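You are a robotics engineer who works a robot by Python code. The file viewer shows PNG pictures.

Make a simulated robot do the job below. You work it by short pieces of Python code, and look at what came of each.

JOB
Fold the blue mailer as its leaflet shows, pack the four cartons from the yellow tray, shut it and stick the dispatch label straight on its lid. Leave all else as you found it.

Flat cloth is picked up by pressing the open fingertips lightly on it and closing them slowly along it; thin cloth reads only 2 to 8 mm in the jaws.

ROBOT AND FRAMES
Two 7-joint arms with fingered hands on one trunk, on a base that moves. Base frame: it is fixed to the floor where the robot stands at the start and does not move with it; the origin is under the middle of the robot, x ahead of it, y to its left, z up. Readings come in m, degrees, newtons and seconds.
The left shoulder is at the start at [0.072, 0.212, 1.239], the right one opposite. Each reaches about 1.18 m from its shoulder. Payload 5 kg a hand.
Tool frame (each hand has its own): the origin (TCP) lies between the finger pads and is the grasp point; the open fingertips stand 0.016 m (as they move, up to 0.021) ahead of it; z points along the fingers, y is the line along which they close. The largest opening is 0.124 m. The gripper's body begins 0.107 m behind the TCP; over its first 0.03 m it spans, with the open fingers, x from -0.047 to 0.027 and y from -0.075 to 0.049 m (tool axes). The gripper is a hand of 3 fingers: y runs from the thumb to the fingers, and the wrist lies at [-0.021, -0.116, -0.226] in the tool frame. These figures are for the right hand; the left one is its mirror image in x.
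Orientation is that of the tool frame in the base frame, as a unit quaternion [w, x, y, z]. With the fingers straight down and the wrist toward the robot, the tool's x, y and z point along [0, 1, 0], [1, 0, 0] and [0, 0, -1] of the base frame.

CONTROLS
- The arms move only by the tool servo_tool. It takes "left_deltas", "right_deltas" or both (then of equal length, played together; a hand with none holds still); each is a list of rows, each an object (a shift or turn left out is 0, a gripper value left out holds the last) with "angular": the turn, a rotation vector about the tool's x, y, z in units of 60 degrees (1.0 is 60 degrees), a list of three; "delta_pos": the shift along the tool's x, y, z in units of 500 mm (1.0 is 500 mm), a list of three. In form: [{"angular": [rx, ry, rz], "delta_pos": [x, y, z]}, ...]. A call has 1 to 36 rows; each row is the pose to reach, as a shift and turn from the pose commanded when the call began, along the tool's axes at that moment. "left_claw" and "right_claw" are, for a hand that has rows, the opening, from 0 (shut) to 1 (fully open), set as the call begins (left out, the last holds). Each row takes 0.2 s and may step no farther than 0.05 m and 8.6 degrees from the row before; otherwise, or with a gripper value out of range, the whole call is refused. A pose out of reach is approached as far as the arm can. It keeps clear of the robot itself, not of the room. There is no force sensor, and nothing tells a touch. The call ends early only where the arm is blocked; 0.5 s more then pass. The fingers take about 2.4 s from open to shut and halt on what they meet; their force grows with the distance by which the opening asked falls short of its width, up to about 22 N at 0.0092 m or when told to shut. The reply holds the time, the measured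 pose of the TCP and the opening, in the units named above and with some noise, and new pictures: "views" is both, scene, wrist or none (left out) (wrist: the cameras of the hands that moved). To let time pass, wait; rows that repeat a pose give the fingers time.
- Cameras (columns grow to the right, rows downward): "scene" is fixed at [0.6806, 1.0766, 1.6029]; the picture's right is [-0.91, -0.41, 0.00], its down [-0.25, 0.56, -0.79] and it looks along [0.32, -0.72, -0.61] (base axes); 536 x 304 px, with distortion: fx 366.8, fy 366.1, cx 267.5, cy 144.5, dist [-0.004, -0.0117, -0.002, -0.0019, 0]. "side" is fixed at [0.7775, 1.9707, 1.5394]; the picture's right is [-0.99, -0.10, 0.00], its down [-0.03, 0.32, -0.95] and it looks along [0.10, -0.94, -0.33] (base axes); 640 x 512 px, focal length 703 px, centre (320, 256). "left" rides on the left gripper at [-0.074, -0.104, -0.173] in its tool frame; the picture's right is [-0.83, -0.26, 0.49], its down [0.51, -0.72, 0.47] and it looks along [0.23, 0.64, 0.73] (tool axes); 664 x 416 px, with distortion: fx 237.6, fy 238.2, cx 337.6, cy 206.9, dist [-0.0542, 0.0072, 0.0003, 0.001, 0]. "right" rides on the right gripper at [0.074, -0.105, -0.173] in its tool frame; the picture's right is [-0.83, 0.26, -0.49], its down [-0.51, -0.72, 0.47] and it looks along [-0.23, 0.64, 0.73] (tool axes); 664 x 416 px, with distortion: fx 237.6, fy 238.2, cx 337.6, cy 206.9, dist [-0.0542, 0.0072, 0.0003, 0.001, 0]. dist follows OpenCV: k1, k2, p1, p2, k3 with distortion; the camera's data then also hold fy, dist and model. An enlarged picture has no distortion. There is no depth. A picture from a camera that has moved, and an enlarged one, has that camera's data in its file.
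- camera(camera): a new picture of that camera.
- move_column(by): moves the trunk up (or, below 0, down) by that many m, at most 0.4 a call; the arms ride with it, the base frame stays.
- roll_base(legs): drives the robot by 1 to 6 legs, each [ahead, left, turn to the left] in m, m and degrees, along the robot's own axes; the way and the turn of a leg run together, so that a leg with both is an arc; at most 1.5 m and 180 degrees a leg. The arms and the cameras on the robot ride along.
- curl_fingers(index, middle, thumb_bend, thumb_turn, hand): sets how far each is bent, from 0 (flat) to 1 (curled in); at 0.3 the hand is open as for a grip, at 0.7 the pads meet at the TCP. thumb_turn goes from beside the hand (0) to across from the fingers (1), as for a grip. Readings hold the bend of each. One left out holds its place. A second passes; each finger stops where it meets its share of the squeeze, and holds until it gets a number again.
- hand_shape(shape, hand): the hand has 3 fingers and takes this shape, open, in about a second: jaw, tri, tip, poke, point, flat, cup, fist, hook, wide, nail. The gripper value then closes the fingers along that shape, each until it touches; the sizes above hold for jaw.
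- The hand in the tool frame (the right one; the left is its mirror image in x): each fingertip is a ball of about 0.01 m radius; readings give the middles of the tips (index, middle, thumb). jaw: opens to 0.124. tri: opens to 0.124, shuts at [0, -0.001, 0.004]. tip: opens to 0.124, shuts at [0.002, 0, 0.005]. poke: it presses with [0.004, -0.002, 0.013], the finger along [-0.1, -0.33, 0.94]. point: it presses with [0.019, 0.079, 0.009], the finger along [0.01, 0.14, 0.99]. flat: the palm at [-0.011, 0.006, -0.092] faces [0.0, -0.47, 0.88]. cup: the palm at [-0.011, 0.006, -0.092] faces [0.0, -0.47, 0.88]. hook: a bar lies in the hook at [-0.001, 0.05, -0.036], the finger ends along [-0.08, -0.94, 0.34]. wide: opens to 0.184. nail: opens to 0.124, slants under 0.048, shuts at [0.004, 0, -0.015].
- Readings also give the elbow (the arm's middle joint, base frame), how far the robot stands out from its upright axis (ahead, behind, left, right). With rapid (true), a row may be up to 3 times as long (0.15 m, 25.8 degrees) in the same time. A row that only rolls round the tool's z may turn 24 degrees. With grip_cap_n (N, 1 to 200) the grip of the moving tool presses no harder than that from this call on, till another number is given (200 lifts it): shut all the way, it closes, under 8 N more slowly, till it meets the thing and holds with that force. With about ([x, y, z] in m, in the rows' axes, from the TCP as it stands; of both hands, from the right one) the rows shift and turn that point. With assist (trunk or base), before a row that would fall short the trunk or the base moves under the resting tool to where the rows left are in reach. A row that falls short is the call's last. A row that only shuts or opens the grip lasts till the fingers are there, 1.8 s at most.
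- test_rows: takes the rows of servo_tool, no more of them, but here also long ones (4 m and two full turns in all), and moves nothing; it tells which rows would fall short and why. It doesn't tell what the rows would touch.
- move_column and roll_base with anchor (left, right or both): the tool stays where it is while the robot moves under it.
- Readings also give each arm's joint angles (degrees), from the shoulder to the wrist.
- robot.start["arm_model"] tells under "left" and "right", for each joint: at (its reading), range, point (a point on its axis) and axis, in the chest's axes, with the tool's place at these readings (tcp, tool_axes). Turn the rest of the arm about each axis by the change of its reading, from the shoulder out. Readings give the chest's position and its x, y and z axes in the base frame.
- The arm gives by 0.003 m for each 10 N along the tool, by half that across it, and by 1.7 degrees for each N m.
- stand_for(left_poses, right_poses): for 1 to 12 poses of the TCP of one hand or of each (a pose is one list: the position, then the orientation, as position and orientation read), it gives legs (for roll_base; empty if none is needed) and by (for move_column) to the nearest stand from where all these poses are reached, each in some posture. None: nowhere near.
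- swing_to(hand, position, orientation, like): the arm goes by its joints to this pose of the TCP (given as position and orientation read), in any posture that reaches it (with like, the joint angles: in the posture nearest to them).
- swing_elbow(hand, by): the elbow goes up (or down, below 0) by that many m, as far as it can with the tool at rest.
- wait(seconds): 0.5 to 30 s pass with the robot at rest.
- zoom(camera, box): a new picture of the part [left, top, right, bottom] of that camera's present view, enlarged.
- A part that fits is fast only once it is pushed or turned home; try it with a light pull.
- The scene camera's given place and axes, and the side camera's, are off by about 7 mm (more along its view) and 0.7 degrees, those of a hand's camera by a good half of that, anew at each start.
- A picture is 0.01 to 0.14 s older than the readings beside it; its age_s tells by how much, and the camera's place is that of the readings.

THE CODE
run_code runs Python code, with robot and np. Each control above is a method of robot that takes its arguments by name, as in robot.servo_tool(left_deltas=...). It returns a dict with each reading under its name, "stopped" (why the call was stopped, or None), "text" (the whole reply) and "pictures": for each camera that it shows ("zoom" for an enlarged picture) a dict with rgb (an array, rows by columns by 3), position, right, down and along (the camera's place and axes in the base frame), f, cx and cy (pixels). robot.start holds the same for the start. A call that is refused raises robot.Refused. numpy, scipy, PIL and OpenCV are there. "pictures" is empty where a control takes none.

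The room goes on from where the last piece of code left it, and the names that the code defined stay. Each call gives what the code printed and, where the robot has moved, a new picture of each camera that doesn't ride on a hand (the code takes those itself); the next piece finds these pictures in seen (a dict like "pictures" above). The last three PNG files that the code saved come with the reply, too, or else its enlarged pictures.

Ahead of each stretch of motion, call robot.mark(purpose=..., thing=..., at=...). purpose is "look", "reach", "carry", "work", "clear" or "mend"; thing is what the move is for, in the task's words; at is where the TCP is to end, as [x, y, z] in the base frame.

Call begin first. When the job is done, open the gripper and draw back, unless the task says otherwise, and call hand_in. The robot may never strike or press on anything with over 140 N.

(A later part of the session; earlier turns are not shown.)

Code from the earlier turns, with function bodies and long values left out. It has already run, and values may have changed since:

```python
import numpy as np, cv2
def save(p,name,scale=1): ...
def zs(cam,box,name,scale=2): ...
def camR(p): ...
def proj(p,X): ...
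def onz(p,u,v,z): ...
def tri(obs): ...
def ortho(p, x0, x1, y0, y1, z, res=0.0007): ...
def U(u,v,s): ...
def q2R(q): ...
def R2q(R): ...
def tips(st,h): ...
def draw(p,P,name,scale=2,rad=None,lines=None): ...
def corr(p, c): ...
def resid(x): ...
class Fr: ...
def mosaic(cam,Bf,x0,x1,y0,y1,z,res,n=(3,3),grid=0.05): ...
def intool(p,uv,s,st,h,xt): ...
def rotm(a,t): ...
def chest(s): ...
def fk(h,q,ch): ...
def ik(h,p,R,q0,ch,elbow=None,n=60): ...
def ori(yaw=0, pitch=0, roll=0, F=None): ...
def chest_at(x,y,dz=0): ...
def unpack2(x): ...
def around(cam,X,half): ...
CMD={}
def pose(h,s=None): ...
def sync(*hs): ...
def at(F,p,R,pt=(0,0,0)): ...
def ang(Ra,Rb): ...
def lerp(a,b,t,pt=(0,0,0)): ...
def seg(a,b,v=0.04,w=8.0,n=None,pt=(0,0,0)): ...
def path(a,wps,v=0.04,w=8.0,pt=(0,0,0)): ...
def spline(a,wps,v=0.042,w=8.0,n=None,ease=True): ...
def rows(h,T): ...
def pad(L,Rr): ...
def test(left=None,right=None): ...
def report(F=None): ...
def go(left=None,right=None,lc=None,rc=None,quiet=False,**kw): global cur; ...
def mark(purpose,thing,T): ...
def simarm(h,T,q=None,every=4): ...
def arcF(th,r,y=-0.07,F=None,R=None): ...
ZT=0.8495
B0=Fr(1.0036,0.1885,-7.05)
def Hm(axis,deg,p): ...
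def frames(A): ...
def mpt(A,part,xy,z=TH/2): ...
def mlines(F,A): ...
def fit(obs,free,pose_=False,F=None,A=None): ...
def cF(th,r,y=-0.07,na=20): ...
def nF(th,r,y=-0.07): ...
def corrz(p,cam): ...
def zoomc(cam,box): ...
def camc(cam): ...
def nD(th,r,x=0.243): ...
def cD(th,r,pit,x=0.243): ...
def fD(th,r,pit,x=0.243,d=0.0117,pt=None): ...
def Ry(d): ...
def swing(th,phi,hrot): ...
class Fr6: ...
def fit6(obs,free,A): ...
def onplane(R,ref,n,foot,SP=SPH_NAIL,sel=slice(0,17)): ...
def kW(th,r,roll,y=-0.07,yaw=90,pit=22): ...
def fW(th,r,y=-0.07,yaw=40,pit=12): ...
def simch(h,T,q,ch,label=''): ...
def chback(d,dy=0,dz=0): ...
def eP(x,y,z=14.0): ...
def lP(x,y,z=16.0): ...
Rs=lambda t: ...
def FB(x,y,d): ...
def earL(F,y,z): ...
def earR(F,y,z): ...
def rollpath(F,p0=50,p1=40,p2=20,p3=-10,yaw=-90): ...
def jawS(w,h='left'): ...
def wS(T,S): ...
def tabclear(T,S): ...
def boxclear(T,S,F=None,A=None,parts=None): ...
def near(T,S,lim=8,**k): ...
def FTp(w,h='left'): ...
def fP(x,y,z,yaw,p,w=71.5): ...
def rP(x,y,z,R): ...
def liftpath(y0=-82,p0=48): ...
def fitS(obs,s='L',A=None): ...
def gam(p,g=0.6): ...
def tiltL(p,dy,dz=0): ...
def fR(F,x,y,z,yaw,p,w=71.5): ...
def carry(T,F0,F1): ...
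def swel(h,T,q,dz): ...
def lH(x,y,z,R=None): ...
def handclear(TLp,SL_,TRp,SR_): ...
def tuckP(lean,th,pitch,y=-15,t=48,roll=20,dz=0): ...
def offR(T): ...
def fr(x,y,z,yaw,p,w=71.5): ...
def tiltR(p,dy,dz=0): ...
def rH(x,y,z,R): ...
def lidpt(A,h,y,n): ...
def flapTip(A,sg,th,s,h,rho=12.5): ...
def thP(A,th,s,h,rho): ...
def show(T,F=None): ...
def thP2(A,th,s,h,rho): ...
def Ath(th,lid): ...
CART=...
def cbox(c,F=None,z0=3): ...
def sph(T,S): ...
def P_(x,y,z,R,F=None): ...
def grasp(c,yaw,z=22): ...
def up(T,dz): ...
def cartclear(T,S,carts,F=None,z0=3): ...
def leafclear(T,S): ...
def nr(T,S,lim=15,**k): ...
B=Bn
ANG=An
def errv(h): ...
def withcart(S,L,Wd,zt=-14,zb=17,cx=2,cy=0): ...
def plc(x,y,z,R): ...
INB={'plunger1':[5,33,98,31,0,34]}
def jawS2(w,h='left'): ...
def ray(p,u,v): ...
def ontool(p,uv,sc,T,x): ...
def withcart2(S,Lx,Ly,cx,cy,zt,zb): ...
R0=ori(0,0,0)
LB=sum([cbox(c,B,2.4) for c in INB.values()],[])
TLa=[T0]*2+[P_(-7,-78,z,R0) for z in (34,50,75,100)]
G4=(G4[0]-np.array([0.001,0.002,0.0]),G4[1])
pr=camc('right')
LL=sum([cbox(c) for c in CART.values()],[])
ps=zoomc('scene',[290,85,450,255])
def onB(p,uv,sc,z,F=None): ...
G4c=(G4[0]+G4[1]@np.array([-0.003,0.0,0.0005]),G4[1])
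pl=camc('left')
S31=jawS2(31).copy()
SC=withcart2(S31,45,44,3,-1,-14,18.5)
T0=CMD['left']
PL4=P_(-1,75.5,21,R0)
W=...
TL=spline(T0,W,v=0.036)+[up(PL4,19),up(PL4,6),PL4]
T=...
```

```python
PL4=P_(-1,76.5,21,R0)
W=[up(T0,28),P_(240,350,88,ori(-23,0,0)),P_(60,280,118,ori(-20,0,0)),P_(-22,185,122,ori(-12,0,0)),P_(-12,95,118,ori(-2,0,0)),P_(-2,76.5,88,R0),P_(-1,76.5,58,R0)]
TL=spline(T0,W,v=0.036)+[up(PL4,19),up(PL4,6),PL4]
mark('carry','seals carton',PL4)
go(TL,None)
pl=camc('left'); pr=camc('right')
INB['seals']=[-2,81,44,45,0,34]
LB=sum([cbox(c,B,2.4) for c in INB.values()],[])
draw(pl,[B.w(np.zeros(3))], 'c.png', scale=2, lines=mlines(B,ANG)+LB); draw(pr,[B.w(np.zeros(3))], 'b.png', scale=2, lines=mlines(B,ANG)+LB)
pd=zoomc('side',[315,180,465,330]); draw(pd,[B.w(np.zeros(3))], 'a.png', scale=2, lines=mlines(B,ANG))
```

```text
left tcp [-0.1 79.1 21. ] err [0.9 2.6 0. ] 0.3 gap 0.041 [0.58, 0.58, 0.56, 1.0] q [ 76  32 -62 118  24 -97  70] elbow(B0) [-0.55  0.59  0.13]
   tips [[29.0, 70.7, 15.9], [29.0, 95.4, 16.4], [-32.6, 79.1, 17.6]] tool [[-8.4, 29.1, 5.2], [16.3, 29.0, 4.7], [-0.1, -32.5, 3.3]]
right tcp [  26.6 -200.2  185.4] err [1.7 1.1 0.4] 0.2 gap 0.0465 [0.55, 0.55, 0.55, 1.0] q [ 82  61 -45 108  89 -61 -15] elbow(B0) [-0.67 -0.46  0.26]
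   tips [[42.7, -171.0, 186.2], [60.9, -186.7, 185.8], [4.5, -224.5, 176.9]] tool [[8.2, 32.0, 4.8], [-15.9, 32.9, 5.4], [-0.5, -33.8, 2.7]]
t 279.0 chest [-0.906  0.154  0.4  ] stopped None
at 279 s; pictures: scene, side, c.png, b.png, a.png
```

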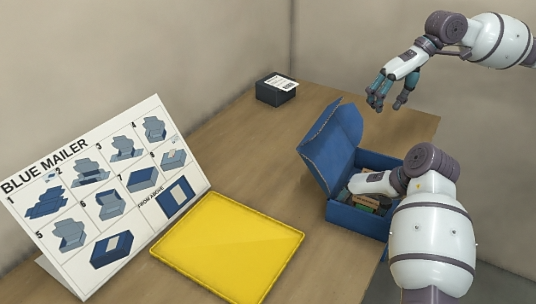

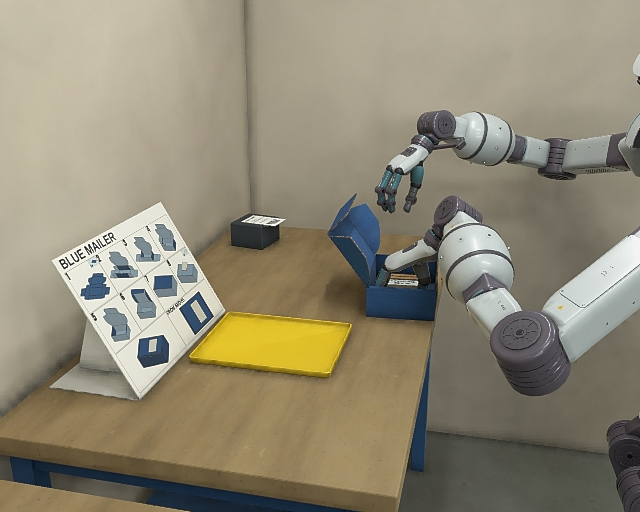

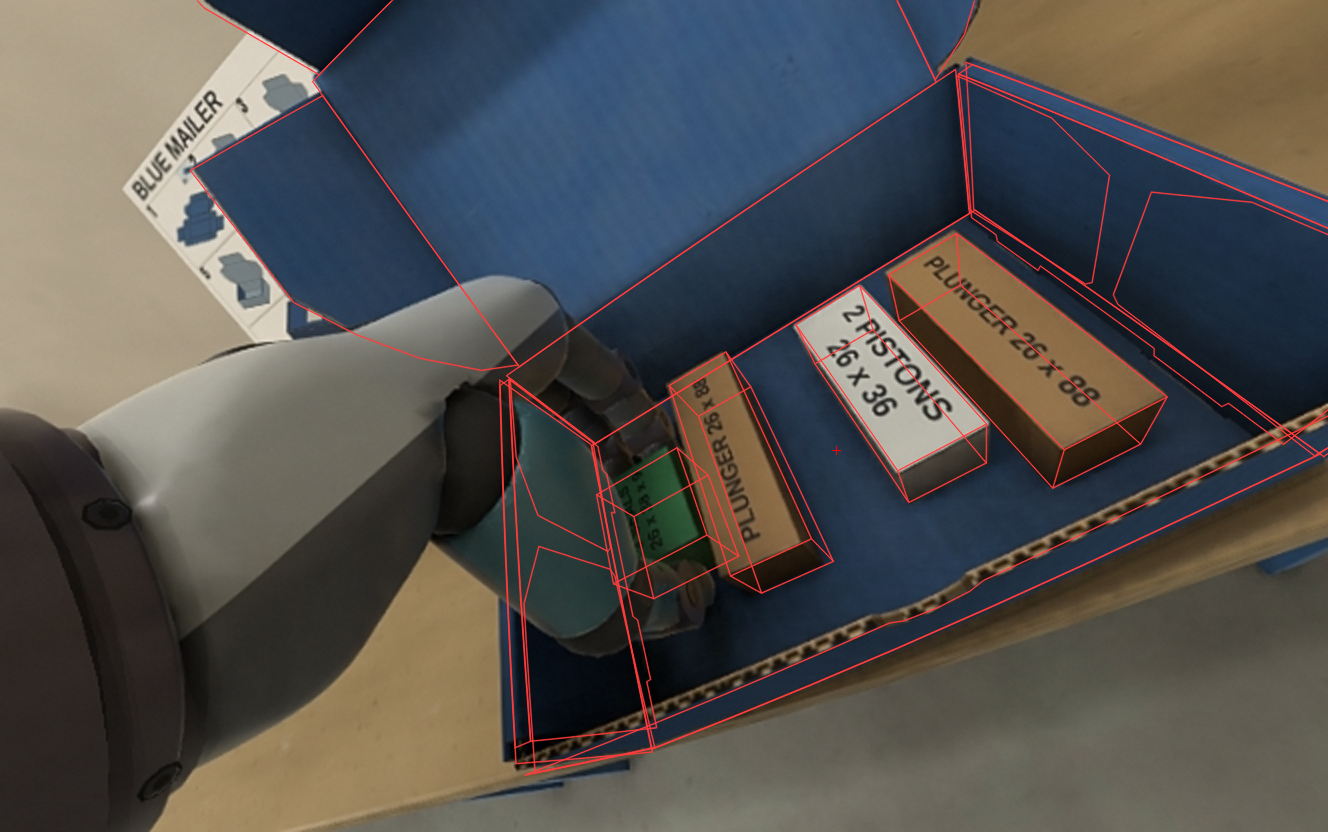

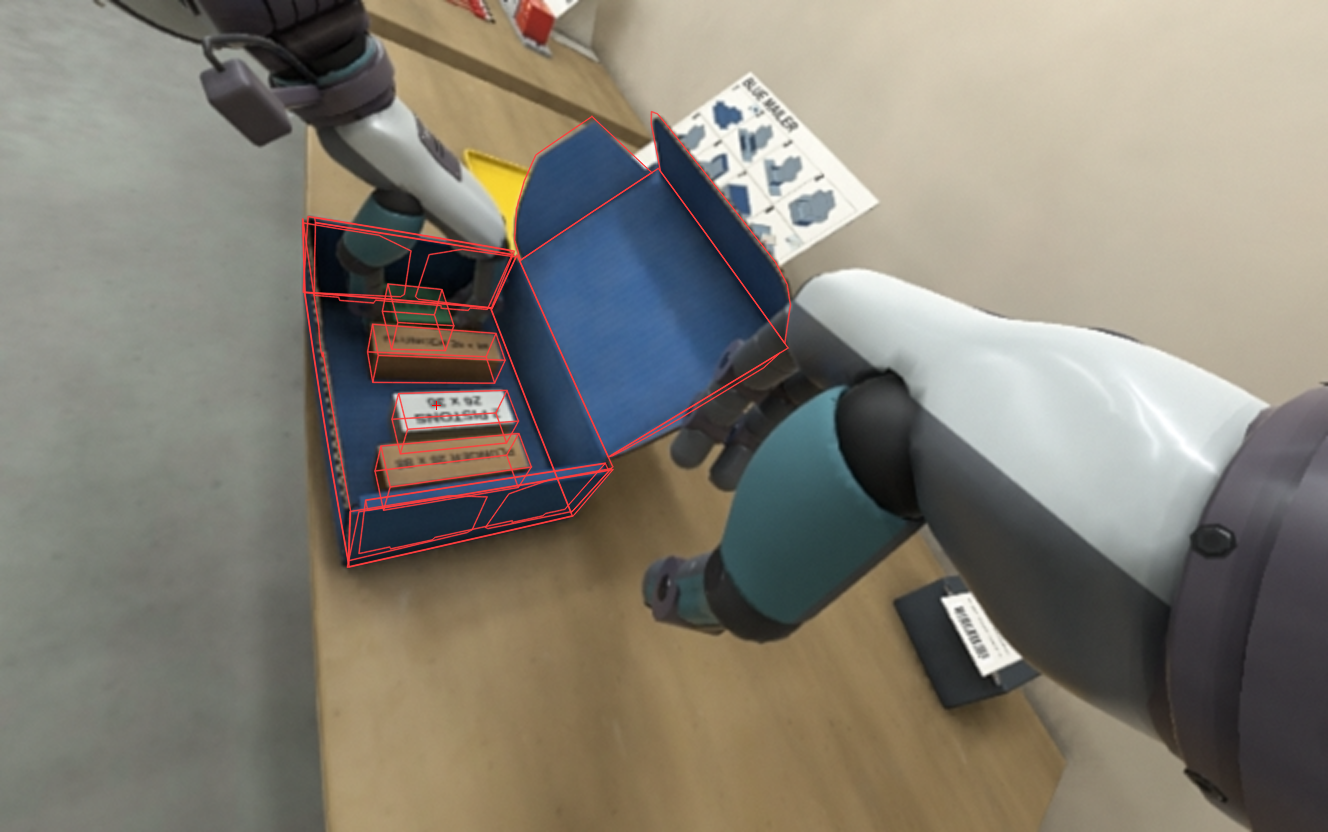

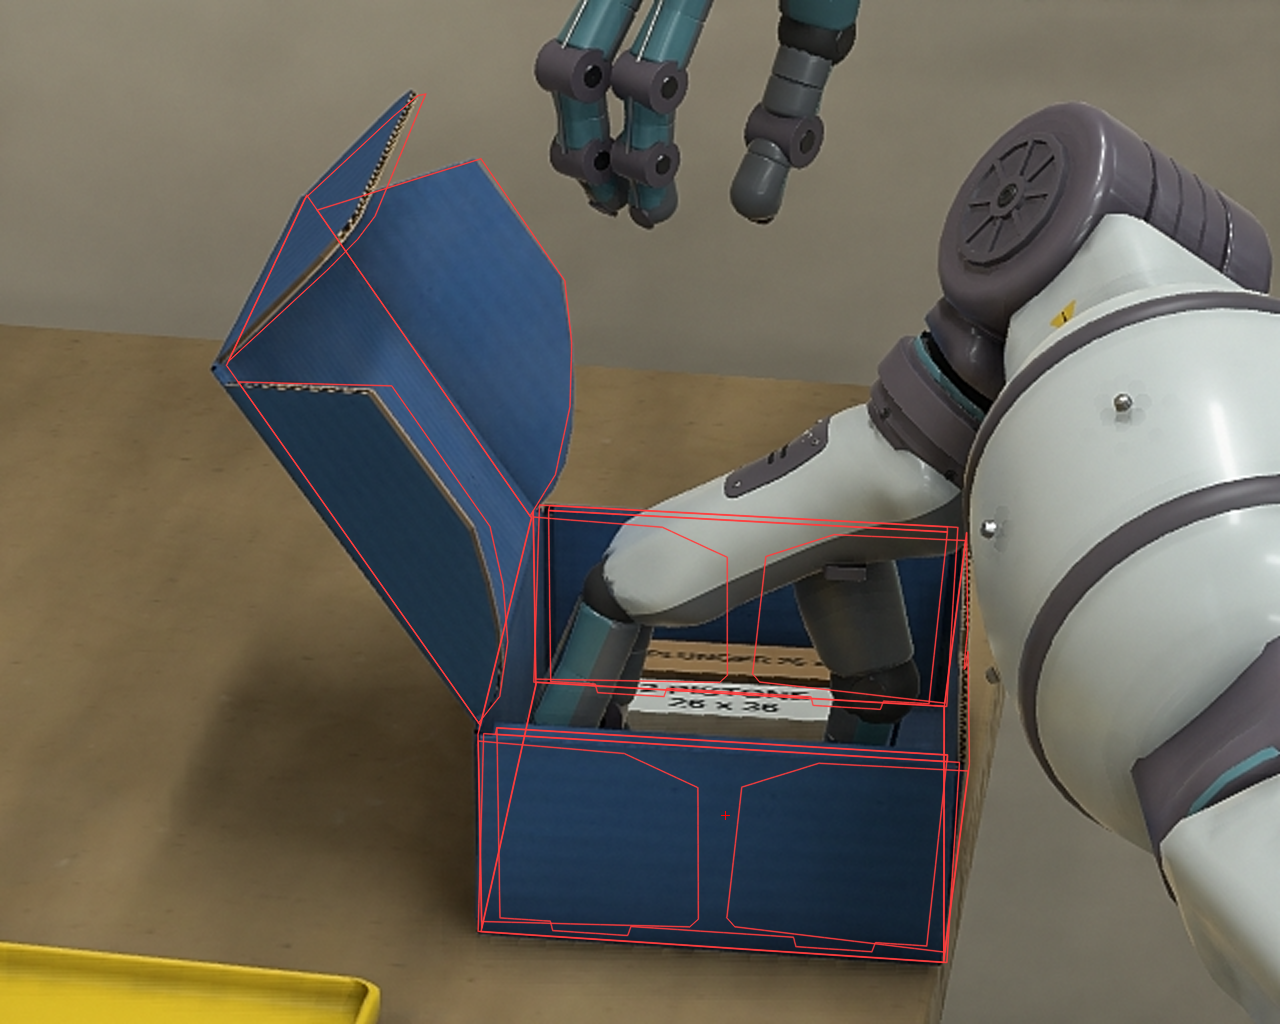

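```python
T=pose('right')
for nm,uv,x in [('iPIP',(670,86),20),('iDIP',(662,163),20),('mPIP',(592,75),-5),('mDIP',(601,160),-5),('thIP',(805,141),12),('th ball',(815,38),0),('th tip',(755,195),0)]:
    print(nm,ontool(pd,uv,2,T,x))
obs=[(pd,(217,368),2,'lid',(306,109.5)),(pd,(374,391),2,'dL',(277,173.5)),(pd,(473,528),2,'dL',(219,173.5)),(pd,(477,160),2,'dR',(277,-173.5)),(pd,(565,280),2,'dR',(219,-173.5)),(pd,(412,92),2,'tuck',(371,-92)),
     (pl,(191,171),2,'dL',(277,173.5)),(pl,(292,299),2,'dL',(219,173.5)),(pl,(316,74),2,'lid',(306,109.5)),(pr,(591,119),2,'dL',(277,173.5)),(pr,(537,158),2,'dL',(219,173.5)),
     (pd,(478,932),2,'sL',(80.5,121)),(pd,(945,963),2,'sL',(-80.5,121)),(pr,(348,566),2,'sR',(-80.5,-121)),(pr,(574,516),2,'sR',(80.5,-121)),(pl,(970,214),2,'base',(78.3,-113.3)),(pl,(503,762),2,'sL',(-80.5,195)),(pl,(965,60),2,'sR',(80.5,-195))]
Bn,An=fit(obs,['lid','dR','dL','tuck'],True)
```

```text
iPIP [ 20.   46.2 -42.3]
iDIP [ 20.   43.5 -12.2]
mPIP [ -5.   64.  -41.2]
mDIP [-5.  51.5 -7.9]
thIP [ 12.  -42.9 -20.5]
th ball [  0.  -51.3 -60. ]
th tip [  0.  -32.5   4.2]
{'lid': np.float64(-33.7), 'dR': np.float64(66.6), 'dL': np.float64(52.8), 'tuck': np.float64(78.4)} pose(B0) [-276.7   96.2    0. ] 4.02 res mm [ 0.7 -0.5  1.  -0.   1.4  0.9  0.6 -0.7 -0.4 -0.1  0.9 -0.9  2.   0.4
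  1.4  0.9  0.7  2.6  2.7 -0.5  1.  -2.  -1.1 -0.8 -0.6 -0.4 -0.8  0.5
 -0.7  0.1 -3.3  2.2  3.4 -0.9  0.9  0.2]
at 279 s; pictures: none, as the robot has not moved
```

```python
from scipy.optimize import least_squares, minimize
B=Bn; ANG=An; ANG.update(dL=55,dR=64,tuck=79.5)
def jaw3(w,h='right'):
    t=(w-33)/24.
    L=lambda a,b: np.array(a,float)+t*(np.array(b,float)-np.array(a,float))
    S=[]
    for x,dip,pip,mcp in [(9,L((42.5,-12),(56.5,-14.8)),L((46,-43),(55,-47.6)),(28,-88)),(-16,L((49,-9),(67,-11)),L((61,-42),(72.7,-46.5)),(38,-96))]:
        tip=np.array([w,5.]); mcp=np.array(mcp,float)
        S+=[[x,*tip,10],[x-3,*dip,10],[x+3,*dip,10],[x,*((dip+pip)/2),9.5],[x-3,*pip,10.5],[x+3,*pip,10.5],[x,*((pip+mcp)/2),11],[x,*mcp,14]]
    ip=L((-42,-20.5),(-61,-22.5)); ball=L((-51,-60),(-58,-66))
    S+=[[0,-w-0.5,3.5,10.3],[-3,*ip,11],[3,*ip,11],[0,*((ip+ball)/2),11],[2,*ball,15],[2,-46,-82,19],[2,-42,-102,21]]
    S+=[[10,10,-112,20],[-16,10,-112,20],[8,-30,-135,22],[-22,-30,-135,25],[-10,-72,-170,38],[-21,-116,-226,58],[74,-110,-183,22]]
    S=np.array(S,float)/1000
    if h=='left': S[:,0]*=-1
    return S
ITIP,MTIP,TTIP=0,8,16
def Ab(beta,th=92,tuck=None):
    a=dict(ANG); a['lid']=180-ANG['K']-beta; a['dL']=a['dR']=th
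    if tuck is not None: a['tuck']=tuck
    return a
def lidfr(A):
    o=lidpt(A,0,0,0); eh=(lidpt(A,100,0,0)-o)/0.1; en=(lidpt(A,0,0,100)-o)/0.1
    return o,np.array([eh,[0,1,0],en]).T
def tolid(A,Xw):
    o,M=lidfr(A); return np.array([(B.l(x)-o)@M for x in np.atleast_2d(Xw)])*1000
print(lidfr(Ab(126)),lidfr(Ab(30)))
def cornerP(beta,R,ht,nt,w,sg=-1,yt=121.5):
    return at(B,lidpt(Ab(beta),ht,sg*yt,nt),R,np.array([0,-w-0.5,3.5])/1000)
def solve(beta,ht,w,nom,gap=0,ntnom=43):
    S=jaw3(w); A=Ab(beta)
    def res(v):
        R=ori(*v[:3]); T=cornerP(beta,R,ht,v[3],w)
        q=tolid(A,wS(T,S[[ITIP,MTIP]]))
        r=[(max(q[0,2],q[1,2])+11.2+gap)*3,(v[3]-ntnom)*2]
        r+=list((np.array(v[:3])-nom)*np.array([0.25,0.3,0.3]))
        idx=[i for i in range(len(S)) if i not in (ITIP,MTIP,TTIP)]
        c=boxclear(T,S[idx],A=A,parts=['lid','tuck','dR'])
        r+=[3*max(0,3.0-float(c[k][0])) for k in ['lid','tuck','dR']]
        return r
    so=least_squares(res,np.r_[nom,ntnom],diff_step=None,x_scale=1,jac=lambda v:np.array([(np.array(res(v+d))-np.array(res(v-d)))/2.0 for d in np.eye(4)]).T)
    v=so.x; T=cornerP(beta,ori(*v[:3]),ht,v[3],w); q=tolid(A,wS(T,S[[ITIP,MTIP]]))
    idx=[i for i in range(len(S)) if i not in (ITIP,MTIP,TTIP)]
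    c=boxclear(T,S[idx],A=A)
    print(beta,np.round(v,1),'tips',np.round(q).tolist(),{k:(float(x[0]),idx[x[1]]) for k,x in c.items() if x[0]<12},'z',np.round(B.R.T@T[1][:,2],2))
    return v,T
for w in (36,44):
    TT=[]
    for beta,ht in [(126,118),(110,114),(90,108),(70,100),(50,94),(32,90)]:
        v,T=solve(beta,ht,w,np.array([55,20,0.]))
        TT.append(T)
    Tp=spline(CMD['right'],TT,v=0.02)
    simarm('right',Tp,every=4)
```

```text
(array([0.08266241, 0.        , 0.073631  ]), array([[ 0.58778525,  0.        , -0.80901699],
       [ 0.        ,  1.        ,  0.        ],
       [ 0.80901699,  0.        ,  0.58778525]])) (array([0.08266241, 0.        , 0.073631  ]), array([[-0.8660254,  0.       , -0.5      ],
       [ 0.       ,  1.       ,  0.       ],
       [ 0.5      ,  0.       , -0.8660254]]))
126 [25.8 -3.1 -2.9 42.2] tips [[149.0, -82.0, -11.0], [157.0, -105.0, -19.0]] {'lid': (3.0, 2), 'tuck': (3.0, 2), 'dR': (2.9, 18)} z [-0.03 -0.07 -1.  ]
110 [25.3 10.6  4.4 42.3] tips [[147.0, -84.0, -11.0], [149.0, -106.0, -22.0]] {'lid': (2.9, 2), 'tuck': (2.9, 2), 'dR': (6.6, 18)} z [ 0.13  0.15 -0.98]
90 [ 24.9  21.4 -59.8  39.7] tips [[113.0, -69.0, -11.0], [134.0, -81.0, -16.0]] {'lid': (-6.6, 2), 'tuck': (-6.1, 13), 'dR': (-8.0, 18)} z [ 0.67 -0.58 -0.47]
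70 [39.7 21.8  4.2 42.7] tips [[108.0, -73.0, -11.0], [101.0, -92.0, -25.0]] {'lid': (6.4, 2), 'tuck': (11.2, 5), 'dR': (10.7, 18)} z [ 0.24  0.29 -0.93]
50 [42.7 26.2  4.6 42.7] tips [[90.0, -72.0, -11.0], [77.0, -91.0, -23.0]] {'lid': (11.4, 2)} z [ 0.28  0.35 -0.89]
32 [44.4 32.   5.5 42.6] tips [[75.0, -74.0, -11.0], [59.0, -92.0, -18.0]] {} z [ 0.32  0.43 -0.84]
0 [ 84.  58. -47. 106.  86. -63. -12.] 0.0 elbow [-0.65 -0.45  0.26] fore [-0.44 -0.31  0.34]
4 [ 94.  43. -54.  95.  71. -71.   3.] 0.0 elbow [-0.55 -0.37  0.27] fore [-0.35 -0.21  0.35]
8 [ 96.  40. -56.  95.  64. -75.  16.] 0.0 elbow [-0.53 -0.35  0.27] fore [-0.34 -0.18  0.36]
12 [ 91.  48. -56. 115.  46. -68.  22.] 0.0 elbow [-0.58 -0.4   0.26] fore [-0.43 -0.2   0.34]
16 [ 90.  47. -67. 125.  15. -76.  17.] 0.0 elbow [-0.58 -0.39  0.25] fore [-0.48 -0.15  0.3 ]
20 [ 89.  51. -66. 127.  19. -69.  18.] 0.0 elbow [-0.6  -0.41  0.25] fore [-0.49 -0.17  0.3 ]
24 [ 88.  59. -60. 120.  54. -48.  17.] 0.0 elbow [-0.65 -0.45  0.27] fore [-0.48 -0.25  0.32]
28 [ 81.  64. -60. 117.  78. -30.   2.] 0.0 elbow [-0.7  -0.48  0.26] fore [-0.5  -0.3   0.28]
30 [ 76.  66. -61. 116.  85. -20.  -8.] 0.0 elbow [-0.72 -0.48  0.25] fore [-0.52 -0.31  0.24]
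126 [34.1  2.8 -1.3 42.6] tips [[160.0, -64.0, -11.0], [169.0, -85.0, -22.0]] {'lid': (10.8, 2), 'tuck': (10.6, 2), 'dR': (4.9, 18)} z [ 0.05  0.01 -1.  ]
110 [38.  11.6  1.4 42.7] tips [[151.0, -61.0, -11.0], [156.0, -81.0, -26.0]] {'lid': (4.0, 2), 'tuck': (4.0, 2), 'dR': (7.6, 18)} z [ 0.14  0.14 -0.98]
90 [44.  26.6  6.1 42.8] tips [[147.0, -63.0, -11.0], [144.0, -80.0, -28.0]] {'lid': (3.0, 2), 'tuck': (3.0, 2)} z [ 0.26  0.38 -0.89]
70 [50.4 20.6  1.2 42.9] tips [[112.0, -52.0, -11.0], [105.0, -68.0, -29.0]] {'lid': (3.5, 2), 'tuck': (9.1, 5), 'dR': (11.0, 18)} z [ 0.21  0.28 -0.94]
50 [51.9 21.6  1.  42.9] tips [[89.0, -51.0, -11.0], [76.0, -66.0, -26.0]] {'lid': (9.5, 2), 'dR': (11.2, 18)} z [ 0.21  0.3  -0.93]
32 [50.9 24.5  1.7 42.9] tips [[71.0, -54.0, -11.0], [54.0, -69.0, -21.0]] {'dR': (11.8, 18)} z [ 0.24  0.34 -0.91]
0 [ 84.  58. -46. 105.  87. -62. -13.] 0.0 elbow [-0.65 -0.45  0.26] fore [-0.44 -0.31  0.34]
4 [ 92.  44. -52.  94.  75. -67.  -4.] 0.0 elbow [-0.56 -0.37  0.26] fore [-0.35 -0.23  0.34]
8 [ 96.  40. -55.  93.  69. -72.   6.] 0.0 elbow [-0.53 -0.35  0.27] fore [-0.33 -0.19  0.36]
12 [ 80.  52. -44. 108.  81. -49.  -2.] 0.0 elbow [-0.63 -0.42  0.22] fore [-0.43 -0.27  0.31]
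16 [ 75.  56. -45. 113.  84. -48. -13.] 0.0 elbow [-0.66 -0.44  0.22] fore [-0.47 -0.27  0.28]
19 [ 68.  57. -45. 114.  85. -40. -17.] 0.0 elbow [-0.69 -0.45  0.2 ] fore [-0.49 -0.28  0.24]
at 279 s; pictures: none, as the robot has not moved
```

```python
from scipy.optimize import brentq
wC=40; SR=jaw3(wC,'right'); SL=jaw3(wC,'left')
def mir(T):
    p=B.l(T[0])*np.array([1,-1,1]); Rl=B.R.T@T[1]
    return (B.w(p),B.R@(np.diag([1,-1,1])@Rl@np.diag([-1,1,1])))
BS=[32,50,70,90,110,126]
def Rb(beta): return ori(np.interp(beta,BS,[52,50,47,43,38,35]),np.interp(beta,BS,[33,29,24,18,9,0]),0)
def hb(beta): return np.interp(beta,BS,[90,93,97,101,105,108])
def fclear(T,A,S=SR):
    c=boxclear(T,S[:16],A=A,parts=['lid','tuck']); k=min(c,key=lambda k:c[k][0]); return float(c[k][0]),c[k][1]
def cP(beta,yt=121.5,dn=0,ht=None):
    A=Ab(beta); R=Rb(beta); ht=hb(beta) if ht is None else ht
    nt=15
    while fclear(cornerP(beta,R,ht,nt,wC),A)[0]>0.2 and nt<70: nt+=0.25
    return cornerP(beta,R,ht,nt+dn,wC,yt=yt),nt
TT=[]
for beta in [126,118,110,100,90,80,70,60,50,40,32]:
    T,nt=cP(beta); A=Ab(beta); TT.append(T)
    q=tolid(A,wS(T,SR[[ITIP,MTIP]])); c=boxclear(T,SR[17:],A=A)
    print(beta,nt,fclear(T,A),np.round(B.l(T[0])*1000),'tips',np.round(q).tolist(),{k:(float(x[0]),17+x[1]) for k,x in c.items() if x[0]<12},'thumb z',np.round(B.l(wS(T,SR)[TTIP])*1000),handclear(mir(T),SL,T,SR)[0])
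Tp=spline(CMD['right'],TT,v=0.02); simarm('right',Tp,every=3)
Tp=spline(CMD['left'],[P_(-20,100,110,ori(-10,0,0)),P_(20,200,150,ori(-30,0,0))]+[mir(T) for T in TT],v=0.02); simarm('left',Tp,every=3)
```

```text
126 32.5 (0.1, 2) [153. -98. 184.] tips [[143.0, -68.0, -18.0], [151.0, -88.0, -29.0]] {'dR': (3.2, 18)} thumb z [ 120. -121.  180.] 100
118 32.5 (0.0, 2) [136. -98. 190.] tips [[139.0, -66.0, -18.0], [146.0, -87.0, -31.0]] {'dR': (4.5, 18)} thumb z [ 104. -121.  183.] 101
110 33.25 (0.2, 2) [118. -97. 193.] tips [[135.0, -65.0, -17.0], [140.0, -85.0, -31.0]] {'dR': (5.9, 18)} thumb z [  87. -121.  184.] 101
100 35.25 (0.1, 2) [ 95. -96. 194.] tips [[129.0, -64.0, -15.0], [132.0, -83.0, -31.0]] {'dR': (7.4, 18)} thumb z [  66. -121.  181.] 100
90 37.5 (0.0, 2) [ 73. -96. 190.] tips [[124.0, -62.0, -13.0], [124.0, -81.0, -30.0]] {'dR': (9.1, 18)} thumb z [  45. -121.  175.] 99
80 40.0 (0.0, 0) [ 52. -96. 182.] tips [[118.0, -62.0, -11.0], [115.0, -79.0, -29.0]] {'dR': (10.3, 18)} thumb z [  26. -121.  164.] 99
70 40.75 (0.1, 0) [ 35. -95. 171.] tips [[111.0, -61.0, -11.0], [105.0, -78.0, -28.0]] {'dR': (11.4, 18)} thumb z [  11. -121.  151.] 100
60 41.75 (0.2, 0) [ 22. -96. 156.] tips [[104.0, -61.0, -11.0], [95.0, -78.0, -28.0]] {} thumb z [  -1. -121.  135.] 101
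50 42.75 (0.0, 0) [ 12. -96. 140.] tips [[97.0, -61.0, -11.0], [85.0, -77.0, -26.0]] {} thumb z [ -10. -121.  117.] 102
40 43.25 (0.1, 0) [  6. -96. 123.] tips [[89.0, -62.0, -11.0], [74.0, -77.0, -24.0]] {} thumb z [ -15. -121.   99.] 103
32 43.25 (0.2, 0) [  3. -96. 110.] tips [[83.0, -62.0, -11.0], [66.0, -78.0, -22.0]] {} thumb z [ -17. -121.   85.] 104
0 [ 84.  58. -46. 105.  87. -63. -13.] 0.0 elbow [-0.65 -0.45  0.26] fore [-0.44 -0.31  0.34]
3 [ 91.  45. -52.  94.  78. -67.  -7.] 0.0 elbow [-0.57 -0.38  0.26] fore [-0.36 -0.24  0.34]
6 [ 95.  40. -55.  91.  73. -71.   0.] 0.0 elbow [-0.53 -0.35  0.26] fore [-0.33 -0.2   0.35]
9 [ 92.  43. -53.  98.  71. -67.   4.] 0.0 elbow [-0.55 -0.37  0.26] fore [-0.36 -0.21  0.34]
12 [ 83.  52. -48. 110.  75. -54.  -1.] 0.0 elbow [-0.62 -0.42  0.23] fore [-0.43 -0.25  0.31]
15 [ 72.  58. -45. 115.  82. -40. -12.] 0.0 elbow [-0.69 -0.45  0.22] fore [-0.49 -0.29  0.27]
18 [ 63.  60. -43. 115.  94. -31. -29.] 0.0 elbow [-0.72 -0.46  0.19] fore [-0.51 -0.3   0.22]
0 [ 77.  32. -62. 119.  25. -98.  69.] 0.0 elbow [-0.55  0.59  0.13] fore [-0.46  0.35  0.21]
3 [ 80.  35. -58. 124.  33. -99.  64.] 0.0 elbow [-0.54  0.61  0.16] fore [-0.47  0.37  0.26]
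6 [ 82.  41. -54. 125.  42. -93.  54.] 0.0 elbow [-0.56  0.65  0.19] fore [-0.47  0.42  0.29]
9 [ 82.  49. -49. 122.  53. -82.  38.] 0.0 elbow [-0.6   0.71  0.22] fore [-0.47  0.49  0.31]
12 [ 84.  47. -49. 116.  57. -80.  29.] 0.0 elbow [-0.58  0.69  0.22] fore [-0.43  0.49  0.32]
15 [ 89.  38. -52. 105.  56. -80.  25.] 0.0 elbow [-0.52  0.64  0.23] fore [-0.37  0.44  0.33]
18 [ 93.  32. -53.  96.  56. -80.  21.] 0.0 elbow [-0.49  0.59  0.24] fore [-0.33  0.41  0.34]
21 [ 87.  38. -50. 108.  54. -71.  22.] 0.0 elbow [-0.53  0.63  0.21] fore [-0.39  0.44  0.32]
24 [ 78.  44. -47. 119.  51. -59.  22.] 0.0 elbow [-0.59  0.68  0.18] fore [-0.45  0.47  0.28]
27 [ 67.  49. -45. 124.  48. -44.  18.] 0.0 elbow [-0.65  0.71  0.15] fore [-0.5   0.5   0.23]
29 [ 63.  51. -46. 124.  47. -36.  15.] 0.0 elbow [-0.67  0.72  0.14] fore [-0.52  0.51  0.2 ]
at 279 s; pictures: none, as the robot has not moved
```

```python
wC=44; SR=jaw3(wC,'right'); SL=jaw3(wC,'left')
def Rb(beta): return ori(np.interp(beta,BS,[55,52,48,42,36,32]),np.interp(beta,BS,[31,27,22,16,7,-2]),0)
def hb(beta): return np.interp(beta,BS,[91,93,96,99,102,104])
for beta in [126,110,90,70,50,40,32]:
    T,nt=cP(beta); A=Ab(beta)
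    q=tolid(A,wS(T,SR[[ITIP,MTIP]])); c=boxclear(T,SR[17:],A=A)
    print(beta,nt,fclear(T,A),np.round(B.l(T[0])*1000),'tips',np.round(q).tolist(),{k:(float(x[0]),17+x[1]) for k,x in c.items() if x[0]<12},'thumb',np.round(B.l(wS(T,SR)[TTIP])*1000),handclear(mir(T),SL,T,SR)[0])
b0=180-ANG['K']-ANG['lid']; print(b0)
preR=cP(b0,yt=153,dn=-11)[0]; outR=cP(b0,yt=200,dn=-13)[0]
preL=mir(cP(b0,yt=158,dn=-13)[0]); outL=mir(cP(b0,yt=205,dn=-15)[0])
T0=CMD['left']
WL=[up(T0,25),P_(-8,80,92,R0),P_(-25,130,120,ori(-10,0,0)),P_(-5,205,150,ori(-22,0,0)),P_(90,215,175,ori(-30,-2,0)),outL,preL]
TL=[T0]*2+spline(T0,WL,v=0.036)
TR=spline(CMD['right'],[P_(95,-205,183,ori(40,3,0)),outR,preR],v=0.024)
TR=[CMD['right']]*(len(TL)-len(TR))+TR
for a,b in zip(TL,TR): print(np.round(B.l(a[0])*1000),nr(a,SL,15),np.round(B.l(b[0])*1000),nr(b,SR,15))
simarm('left',TL,every=4); simarm('right',TR,every=4)
```

```text
126 39.0 (0.1, 2) [150. -98. 183.] tips [[142.0, -67.0, -20.0], [149.0, -88.0, -31.0]] {'dR': (2.1, 18)} thumb [ 112. -121.  181.] 100
110 40.0 (0.1, 2) [115. -96. 192.] tips [[133.0, -62.0, -19.0], [138.0, -83.0, -33.0]] {'dR': (4.8, 18)} thumb [  80. -121.  183.] 97
90 42.25 (0.2, 2) [ 71. -94. 188.] tips [[122.0, -58.0, -15.0], [122.0, -76.0, -32.0]] {'dR': (8.0, 18)} thumb [  40. -121.  173.] 91
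70 42.25 (0.2, 0) [ 37. -92. 169.] tips [[109.0, -54.0, -14.0], [103.0, -71.0, -32.0]] {'dR': (10.6, 18)} thumb [  10. -121.  149.] 88
50 42.75 (0.2, 0) [ 14. -92. 141.] tips [[96.0, -53.0, -14.0], [83.0, -69.0, -29.0]] {} thumb [ -10. -121.  117.] 87
40 43.0 (0.1, 0) [  7. -92. 125.] tips [[89.0, -53.0, -14.0], [74.0, -68.0, -27.0]] {} thumb [ -15. -121.  100.] 87
32 42.75 (0.2, 0) [  4. -92. 112.] tips [[83.0, -54.0, -14.0], [66.0, -68.0, -25.0]] {} thumb [ -17. -121.   86.] 87
126.19291112344288
[-2. 77. 21.] {'base': (3.6, 0), 'F': (13.3, 20), 'K': (6.1, 13), 'lid': (8.4, 13), 'dL': (13.2, 12), 'eKL': (10.1, 12), 'sL': (13.1, 12), 'aL': (9.7, 12), 'bL': (7.1, 12)} [  25. -201.  185.] {}
[-2. 77. 21.] {'base': (3.6, 0), 'F': (13.3, 20), 'K': (6.1, 13), 'lid': (8.4, 13), 'dL': (13.2, 12), 'eKL': (10.1, 12), 'sL': (13.1, 12), 'aL': (9.7, 12), 'bL': (7.1, 12)} [  25. -201.  185.] {}
[-2. 77. 38.] {'K': (8.4, 13), 'lid': (8.4, 13), 'dL': (11.8, 12), 'eKL': (10.7, 9), 'sL': (13.7, 9), 'aL': (8.3, 12), 'bL': (7.7, 9)} [  25. -201.  185.] {}
[-4. 78. 74.] {'eKL': (12.7, 8), 'sL': (14.1, 9), 'aL': (8.5, 9), 'bL': (8.5, 9)} [  25. -201.  185.] {}
[-11.  85. 100.] {'aL': (13.6, 8), 'bL': (13.6, 8)} [  25. -201.  185.] {}
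[-23. 118. 115.] {} [  25. -201.  185.] {}
[-24. 152. 128.] {} [  25. -201.  185.] {}
[-16. 189. 141.] {} [  38. -204.  185.] {}
[ -2. 206. 152.] {} [  62. -206.  184.] {}
[ 26. 210. 163.] {} [  85. -206.  183.] {}
[ 64. 213. 172.] {} [ 109. -203.  182.] {}
[ 99. 215. 175.] {} [ 137. -195.  178.] {}
[138. 204. 174.] {} [ 158. -183.  175.] {}
[162. 184. 174.] {} [ 161. -168.  175.] {}
[163. 154. 174.] {} [ 160. -144.  175.] {'lid': (13.5, 2), 'tuck': (13.7, 2)}
[161. 134. 175.] {'lid': (14.6, 2), 'tuck': (14.6, 2), 'dL': (1.7, 18)} [ 159. -129.  176.] {'lid': (12.6, 2), 'tuck': (12.6, 2), 'dR': (6.3, 18)}
0 [ 76.  32. -62. 118.  24. -97.  70.] 0.0 elbow [-0.55  0.59  0.13] fore [-0.46  0.35  0.2 ]
4 [  81.   32.  -58.  122.   31. -103.   67.] 0.0 elbow [-0.53  0.59  0.16] fore [-0.46  0.35  0.26]
8 [ 81.  51. -48. 125.  52. -85.  42.] 0.0 elbow [-0.61  0.71  0.22] fore [-0.48  0.5   0.31]
12 [ 89.  42. -49. 100.  60. -81.  19.] 0.0 elbow [-0.54  0.66  0.24] fore [-0.36  0.49  0.34]
15 [ 92.  34. -52.  95.  57. -81.  20.] 0.0 elbow [-0.5   0.6   0.24] fore [-0.33  0.43  0.34]
0 [ 82.  61. -45. 108.  89. -61. -15.] 0.0 elbow [-0.67 -0.47  0.26] fore [-0.46 -0.33  0.34]
4 [ 82.  61. -45. 108.  89. -61. -15.] 0.0 elbow [-0.67 -0.47  0.26] fore [-0.46 -0.33  0.34]
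8 [ 86.  57. -48. 102.  85. -66. -11.] 0.0 elbow [-0.64 -0.45  0.26] fore [-0.42 -0.31  0.34]
12 [ 95.  44. -54.  87.  74. -73.  -3.] 0.0 elbow [-0.55 -0.37  0.27] fore [-0.33 -0.24  0.35]
15 [ 96.  40. -56.  88.  70. -74.   4.] 0.0 elbow [-0.53 -0.35  0.27] fore [-0.32 -0.2   0.35]
at 279 s; pictures: none, as the robot has not moved
```

```python
preL=mir(cP(b0,yt=164,dn=-13)[0]); preR=cP(b0,yt=155,dn=-11)[0]
WL=[P_(-4,76.5,46,R0),P_(-10,79,94,R0),P_(-25,130,122,ori(-10,0,0)),P_(-5,205,150,ori(-22,0,0)),P_(90,215,175,ori(-30,-2,0)),outL,preL]
TL=[T0,P_(-4,76.5,22,R0)]+spline(P_(-4,76.5,22,R0),WL,v=0.036)
TR=spline(CMD['right'],[P_(95,-205,183,ori(40,3,0)),outR,preR],v=0.024)
TR=[CMD['right']]*(len(TL)-len(TR))+TR
mark('reach','lid of the blue mailer',TL[-1])
go(TL,TR,lc=0.54,rc=0.54,grip_cap_n=200)
def look(A=None,extra=[],boxs=[280,70,460,260],boxd=[300,150,470,330]):
    global pl,pr,ps,pd
    A=A or ANG
    pl=camc('left'); pr=camc('right'); ps=zoomc('scene',boxs); pd=zoomc('side',boxd)
    o=[B.w(np.zeros(3))]
    draw(ps,o,'a.png',scale=2,lines=mlines(B,A)+extra); draw(pl,o,'b.png',scale=2,lines=mlines(B,A)+extra); draw(pr,o,'c.png',scale=2,lines=mlines(B,A)+extra)
look()
```

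```text
left tcp [161.2 144.4 177.2] err [0.1 4.  2.5] 0.1 gap 0.0662 [0.48, 0.49, 0.49, 1.0] q [ 92  34 -50  95  57 -81  20] elbow(B0) [-0.5   0.61  0.23]
   tips [[192.7, 113.5, 170.4], [206.0, 133.9, 170.6], [123.5, 168.1, 175.4]] tool [[-9.5, 43.3, 5.3], [14.9, 43.7, 5.0], [0.1, -44.5, 3.4]]
right tcp [ 157.9 -130.5  175.7] err [-1.6  0.9 -0.2] 0.1 gap 0.0639 [0.49, 0.48, 0.51, 1.0] q [ 96  40 -55  89  70 -74   4] elbow(B0) [-0.53 -0.35  0.27]
   tips [[188.9, -99.9, 168.8], [202.3, -121.9, 169.2], [121.0, -154.8, 173.6]] tool [[9.4, 42.7, 5.4], [-16.3, 42.4, 5.1], [-1.0, -44.1, 3.6]]
t 284.6 chest [-0.907  0.154  0.4  ] stopped None
at 285 s; pictures: scene, side, a.png, b.png, c.png
```

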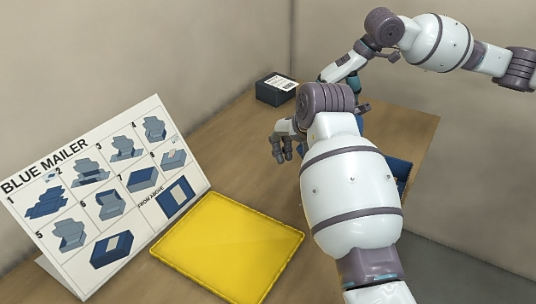

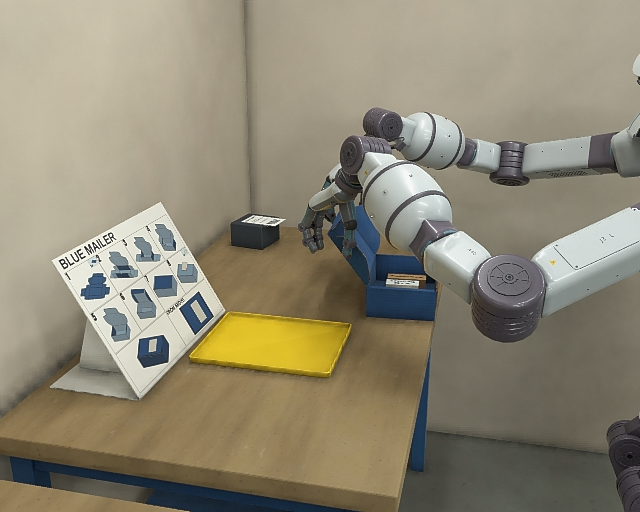

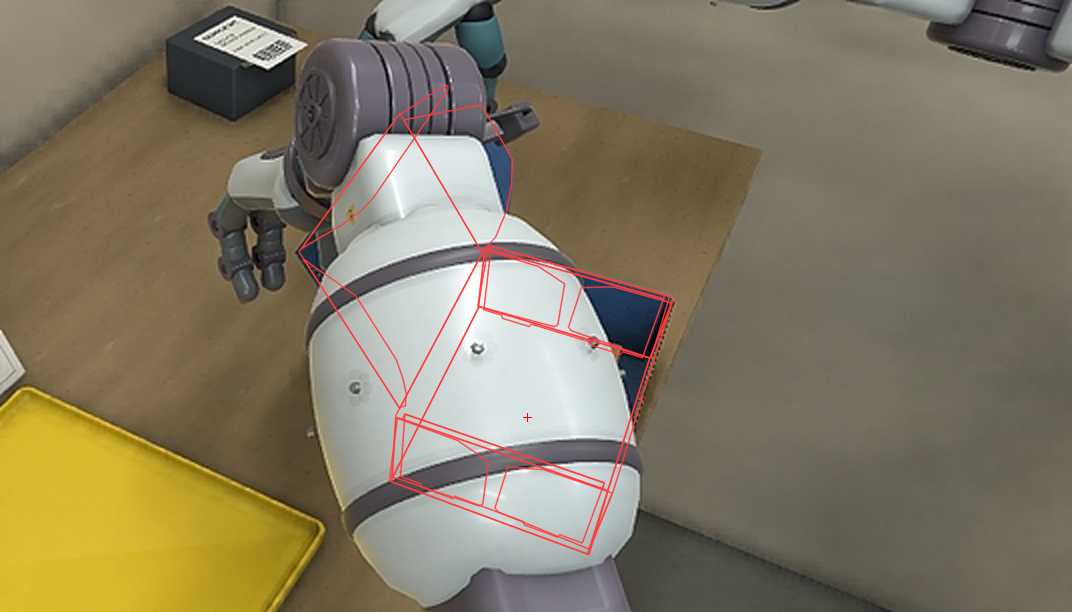

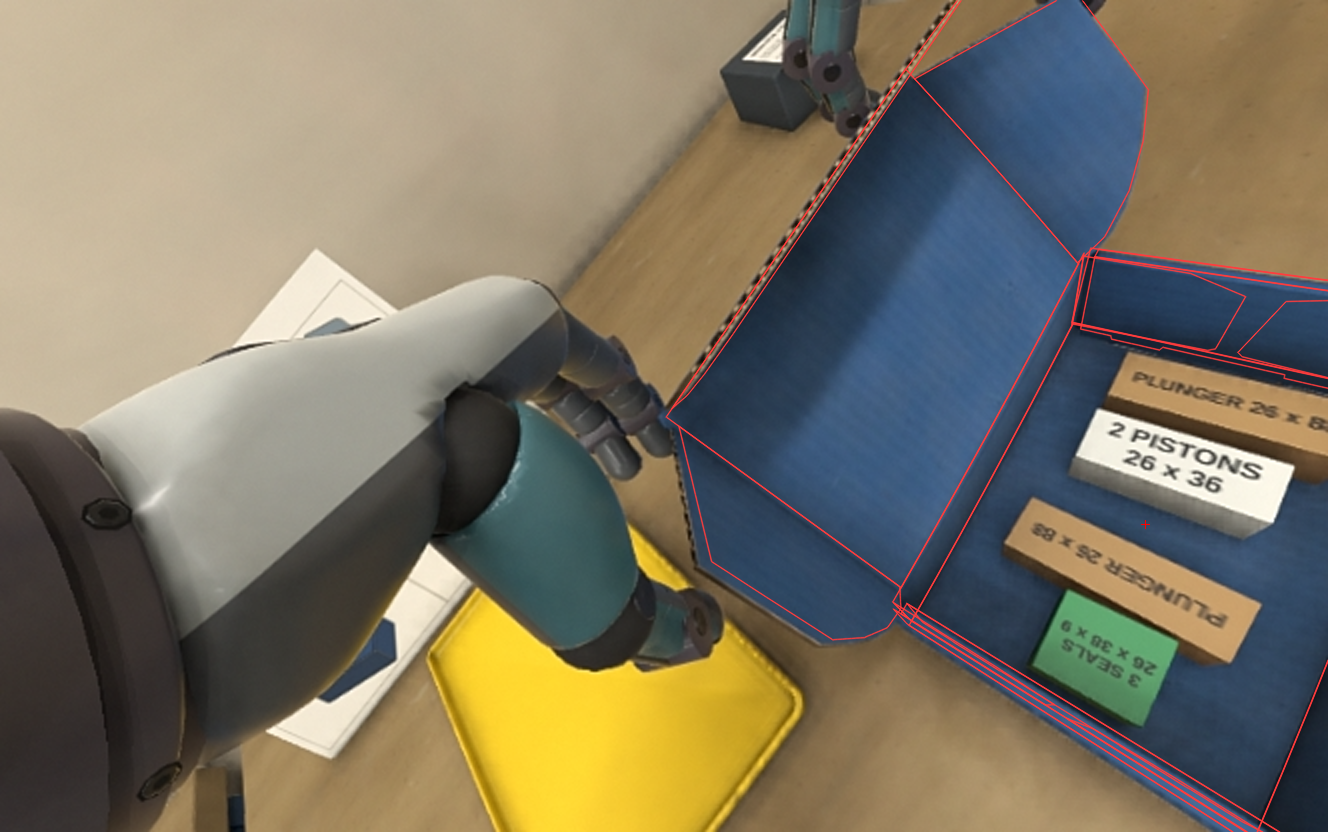

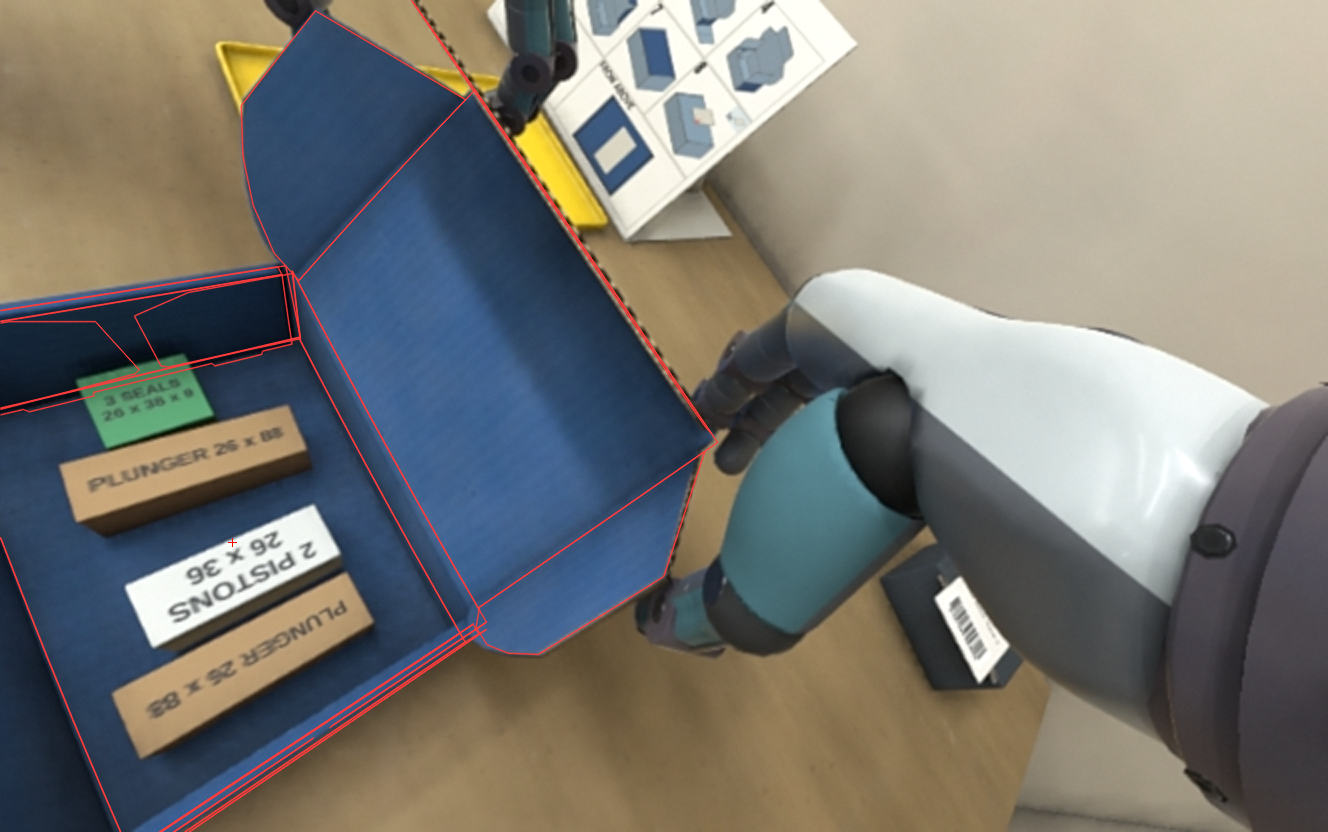

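```python
ANG.update(dL=52,dR=65)
eL=errv('left'); eR=errv('right')
def flapsim(T,S,sg,beta,th0):
    key='dL' if sg>0 else 'dR'; A=Ab(beta)
    th=th0
    while th<130:
        A[key]=th; c=boxclear(T,S[16:],A=A,parts=[key])[key]
        if c[0]>=0: break
        th+=0.5
    q=tolid(A,wS(T,S)[16+c[1]])[0]; yy=sg*q[1]-109.5
    s=yy*np.cos(np.radians(th))+q[2]*np.sin(np.radians(th))
    return th,16+c[1],float(c[0]),'s',round(s),'h',round(q[0])
for yt,dn in [(168,-13),(160,-15),(152,-15),(144,-13),(136,-9),(128,-4),(121.5,0)]:
    T=cP(b0,yt=yt,dn=dn)[0]
    print(yt,dn,flapsim(mir(T),SL,1,b0,52),flapsim(T,SR,-1,b0,65),fclear(T,Ab(b0)))
```

```text
168 -13 (52, 18, 7.8, 's', 72, 'h', 121) (65, 18, 21.9, 's', 66, 'h', 121) (13.0, 2)
160 -15 (52, 18, 1.1, 's', 66, 'h', 121) (65, 18, 15.4, 's', 61, 'h', 121) (15.0, 3)
152 -15 (57.0, 18, -0.0, 's', 60, 'h', 121) (65, 18, 8.2, 's', 58, 'h', 121) (15.0, 3)
144 -13 (65.0, 18, 0.1, 's', 56, 'h', 121) (65, 18, 0.1, 's', 56, 'h', 121) (13.0, 2)
136 -9 (74.5, 18, 0.4, 's', 55, 'h', 121) (74.5, 18, 0.4, 's', 55, 'h', 121) (9.0, 2)
128 -4 (83.5, 18, 0.3, 's', 56, 'h', 121) (83.5, 18, 0.3, 's', 56, 'h', 121) (4.1, 2)
121.5 0 (52, 16, 2.9, 's', 38, 'h', 104) (90.0, 18, 0.1, 's', 59, 'h', 121) (0.2, 2)
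at 285 s; pictures: none, as the robot has not moved
```

```python
def hb(beta): return np.interp(beta,BS,[90,88,88,90,95,101])
def sh(T,e): return (T[0]-e,T[1])
kL=eL*0.85; kR=eR*0.7
WLs=[cP(b0,yt=152,dn=-15)[0],cP(b0,yt=138,dn=-10)[0],cP(b0,yt=127,dn=-3)[0]]
WRs=[cP(b0,yt=149,dn=-13)[0],cP(b0,yt=138,dn=-10)[0],cP(b0,yt=127,dn=-3)[0]]
arc=[cP(b,yt=y)[0] for b,y in [(124,122.5),(119,121.5),(112,121),(105,121),(100,121)]]
TL=[sh(mir(T),kL) for T in WLs+arc]; TR=[sh(T,kR) for T in WRs+arc]
for a,b in zip(TL,TR): print(np.round(B.l(a[0])*1000),np.round(B.l(b[0])*1000))
mark('work','lid of the blue mailer',TL[-1])
go(TL,TR)
look(Ab(100,91))
```

```text
[161. 125. 169.] [ 161. -126.  172.]
[157. 111. 172.] [ 158. -115.  174.]
[151. 100. 176.] [ 153. -104.  178.]
[144.  95. 179.] [145. -99. 181.]
[133.  93. 182.] [134. -97. 184.]
[120.  92. 182.] [121. -96. 184.]
[105.  91. 182.] [106. -95. 185.]
[ 93.  91. 182.] [ 95. -95. 184.]
left tcp [ 91.4  92.4 184.3] err [-1.9  1.8  2.6] 0.4 gap 0.0681 [0.48, 0.49, 0.47, 1.0] q [ 84  38 -49 111  52 -71  24] elbow(B0) [-0.54  0.64  0.2 ]
   tips [[119.2, 57.7, 188.0], [134.8, 76.4, 188.4], [58.4, 119.3, 170.8]] tool [[-9.5, 43.3, 5.3], [14.9, 43.7, 5.0], [0.1, -44.4, 4.5]]
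right tcp [ 94.3 -94.3 187. ] err [-0.3  0.3  3. ] 0.6 gap 0.0686 [0.49, 0.48, 0.46, 1.0] q [ 87  48 -50 105  71 -62   4] elbow(B0) [-0.59 -0.4   0.24]
   tips [[121.6, -59.9, 190.0], [137.6, -80.1, 190.5], [61.9, -123.3, 174.1]] tool [[9.4, 42.7, 5.4], [-16.3, 42.4, 5.1], [-2.0, -45.1, 4.1]]
t 286.6 chest [-0.908  0.154  0.4  ] stopped None
at 287 s; pictures: scene, side, a.png, b.png, c.png
```

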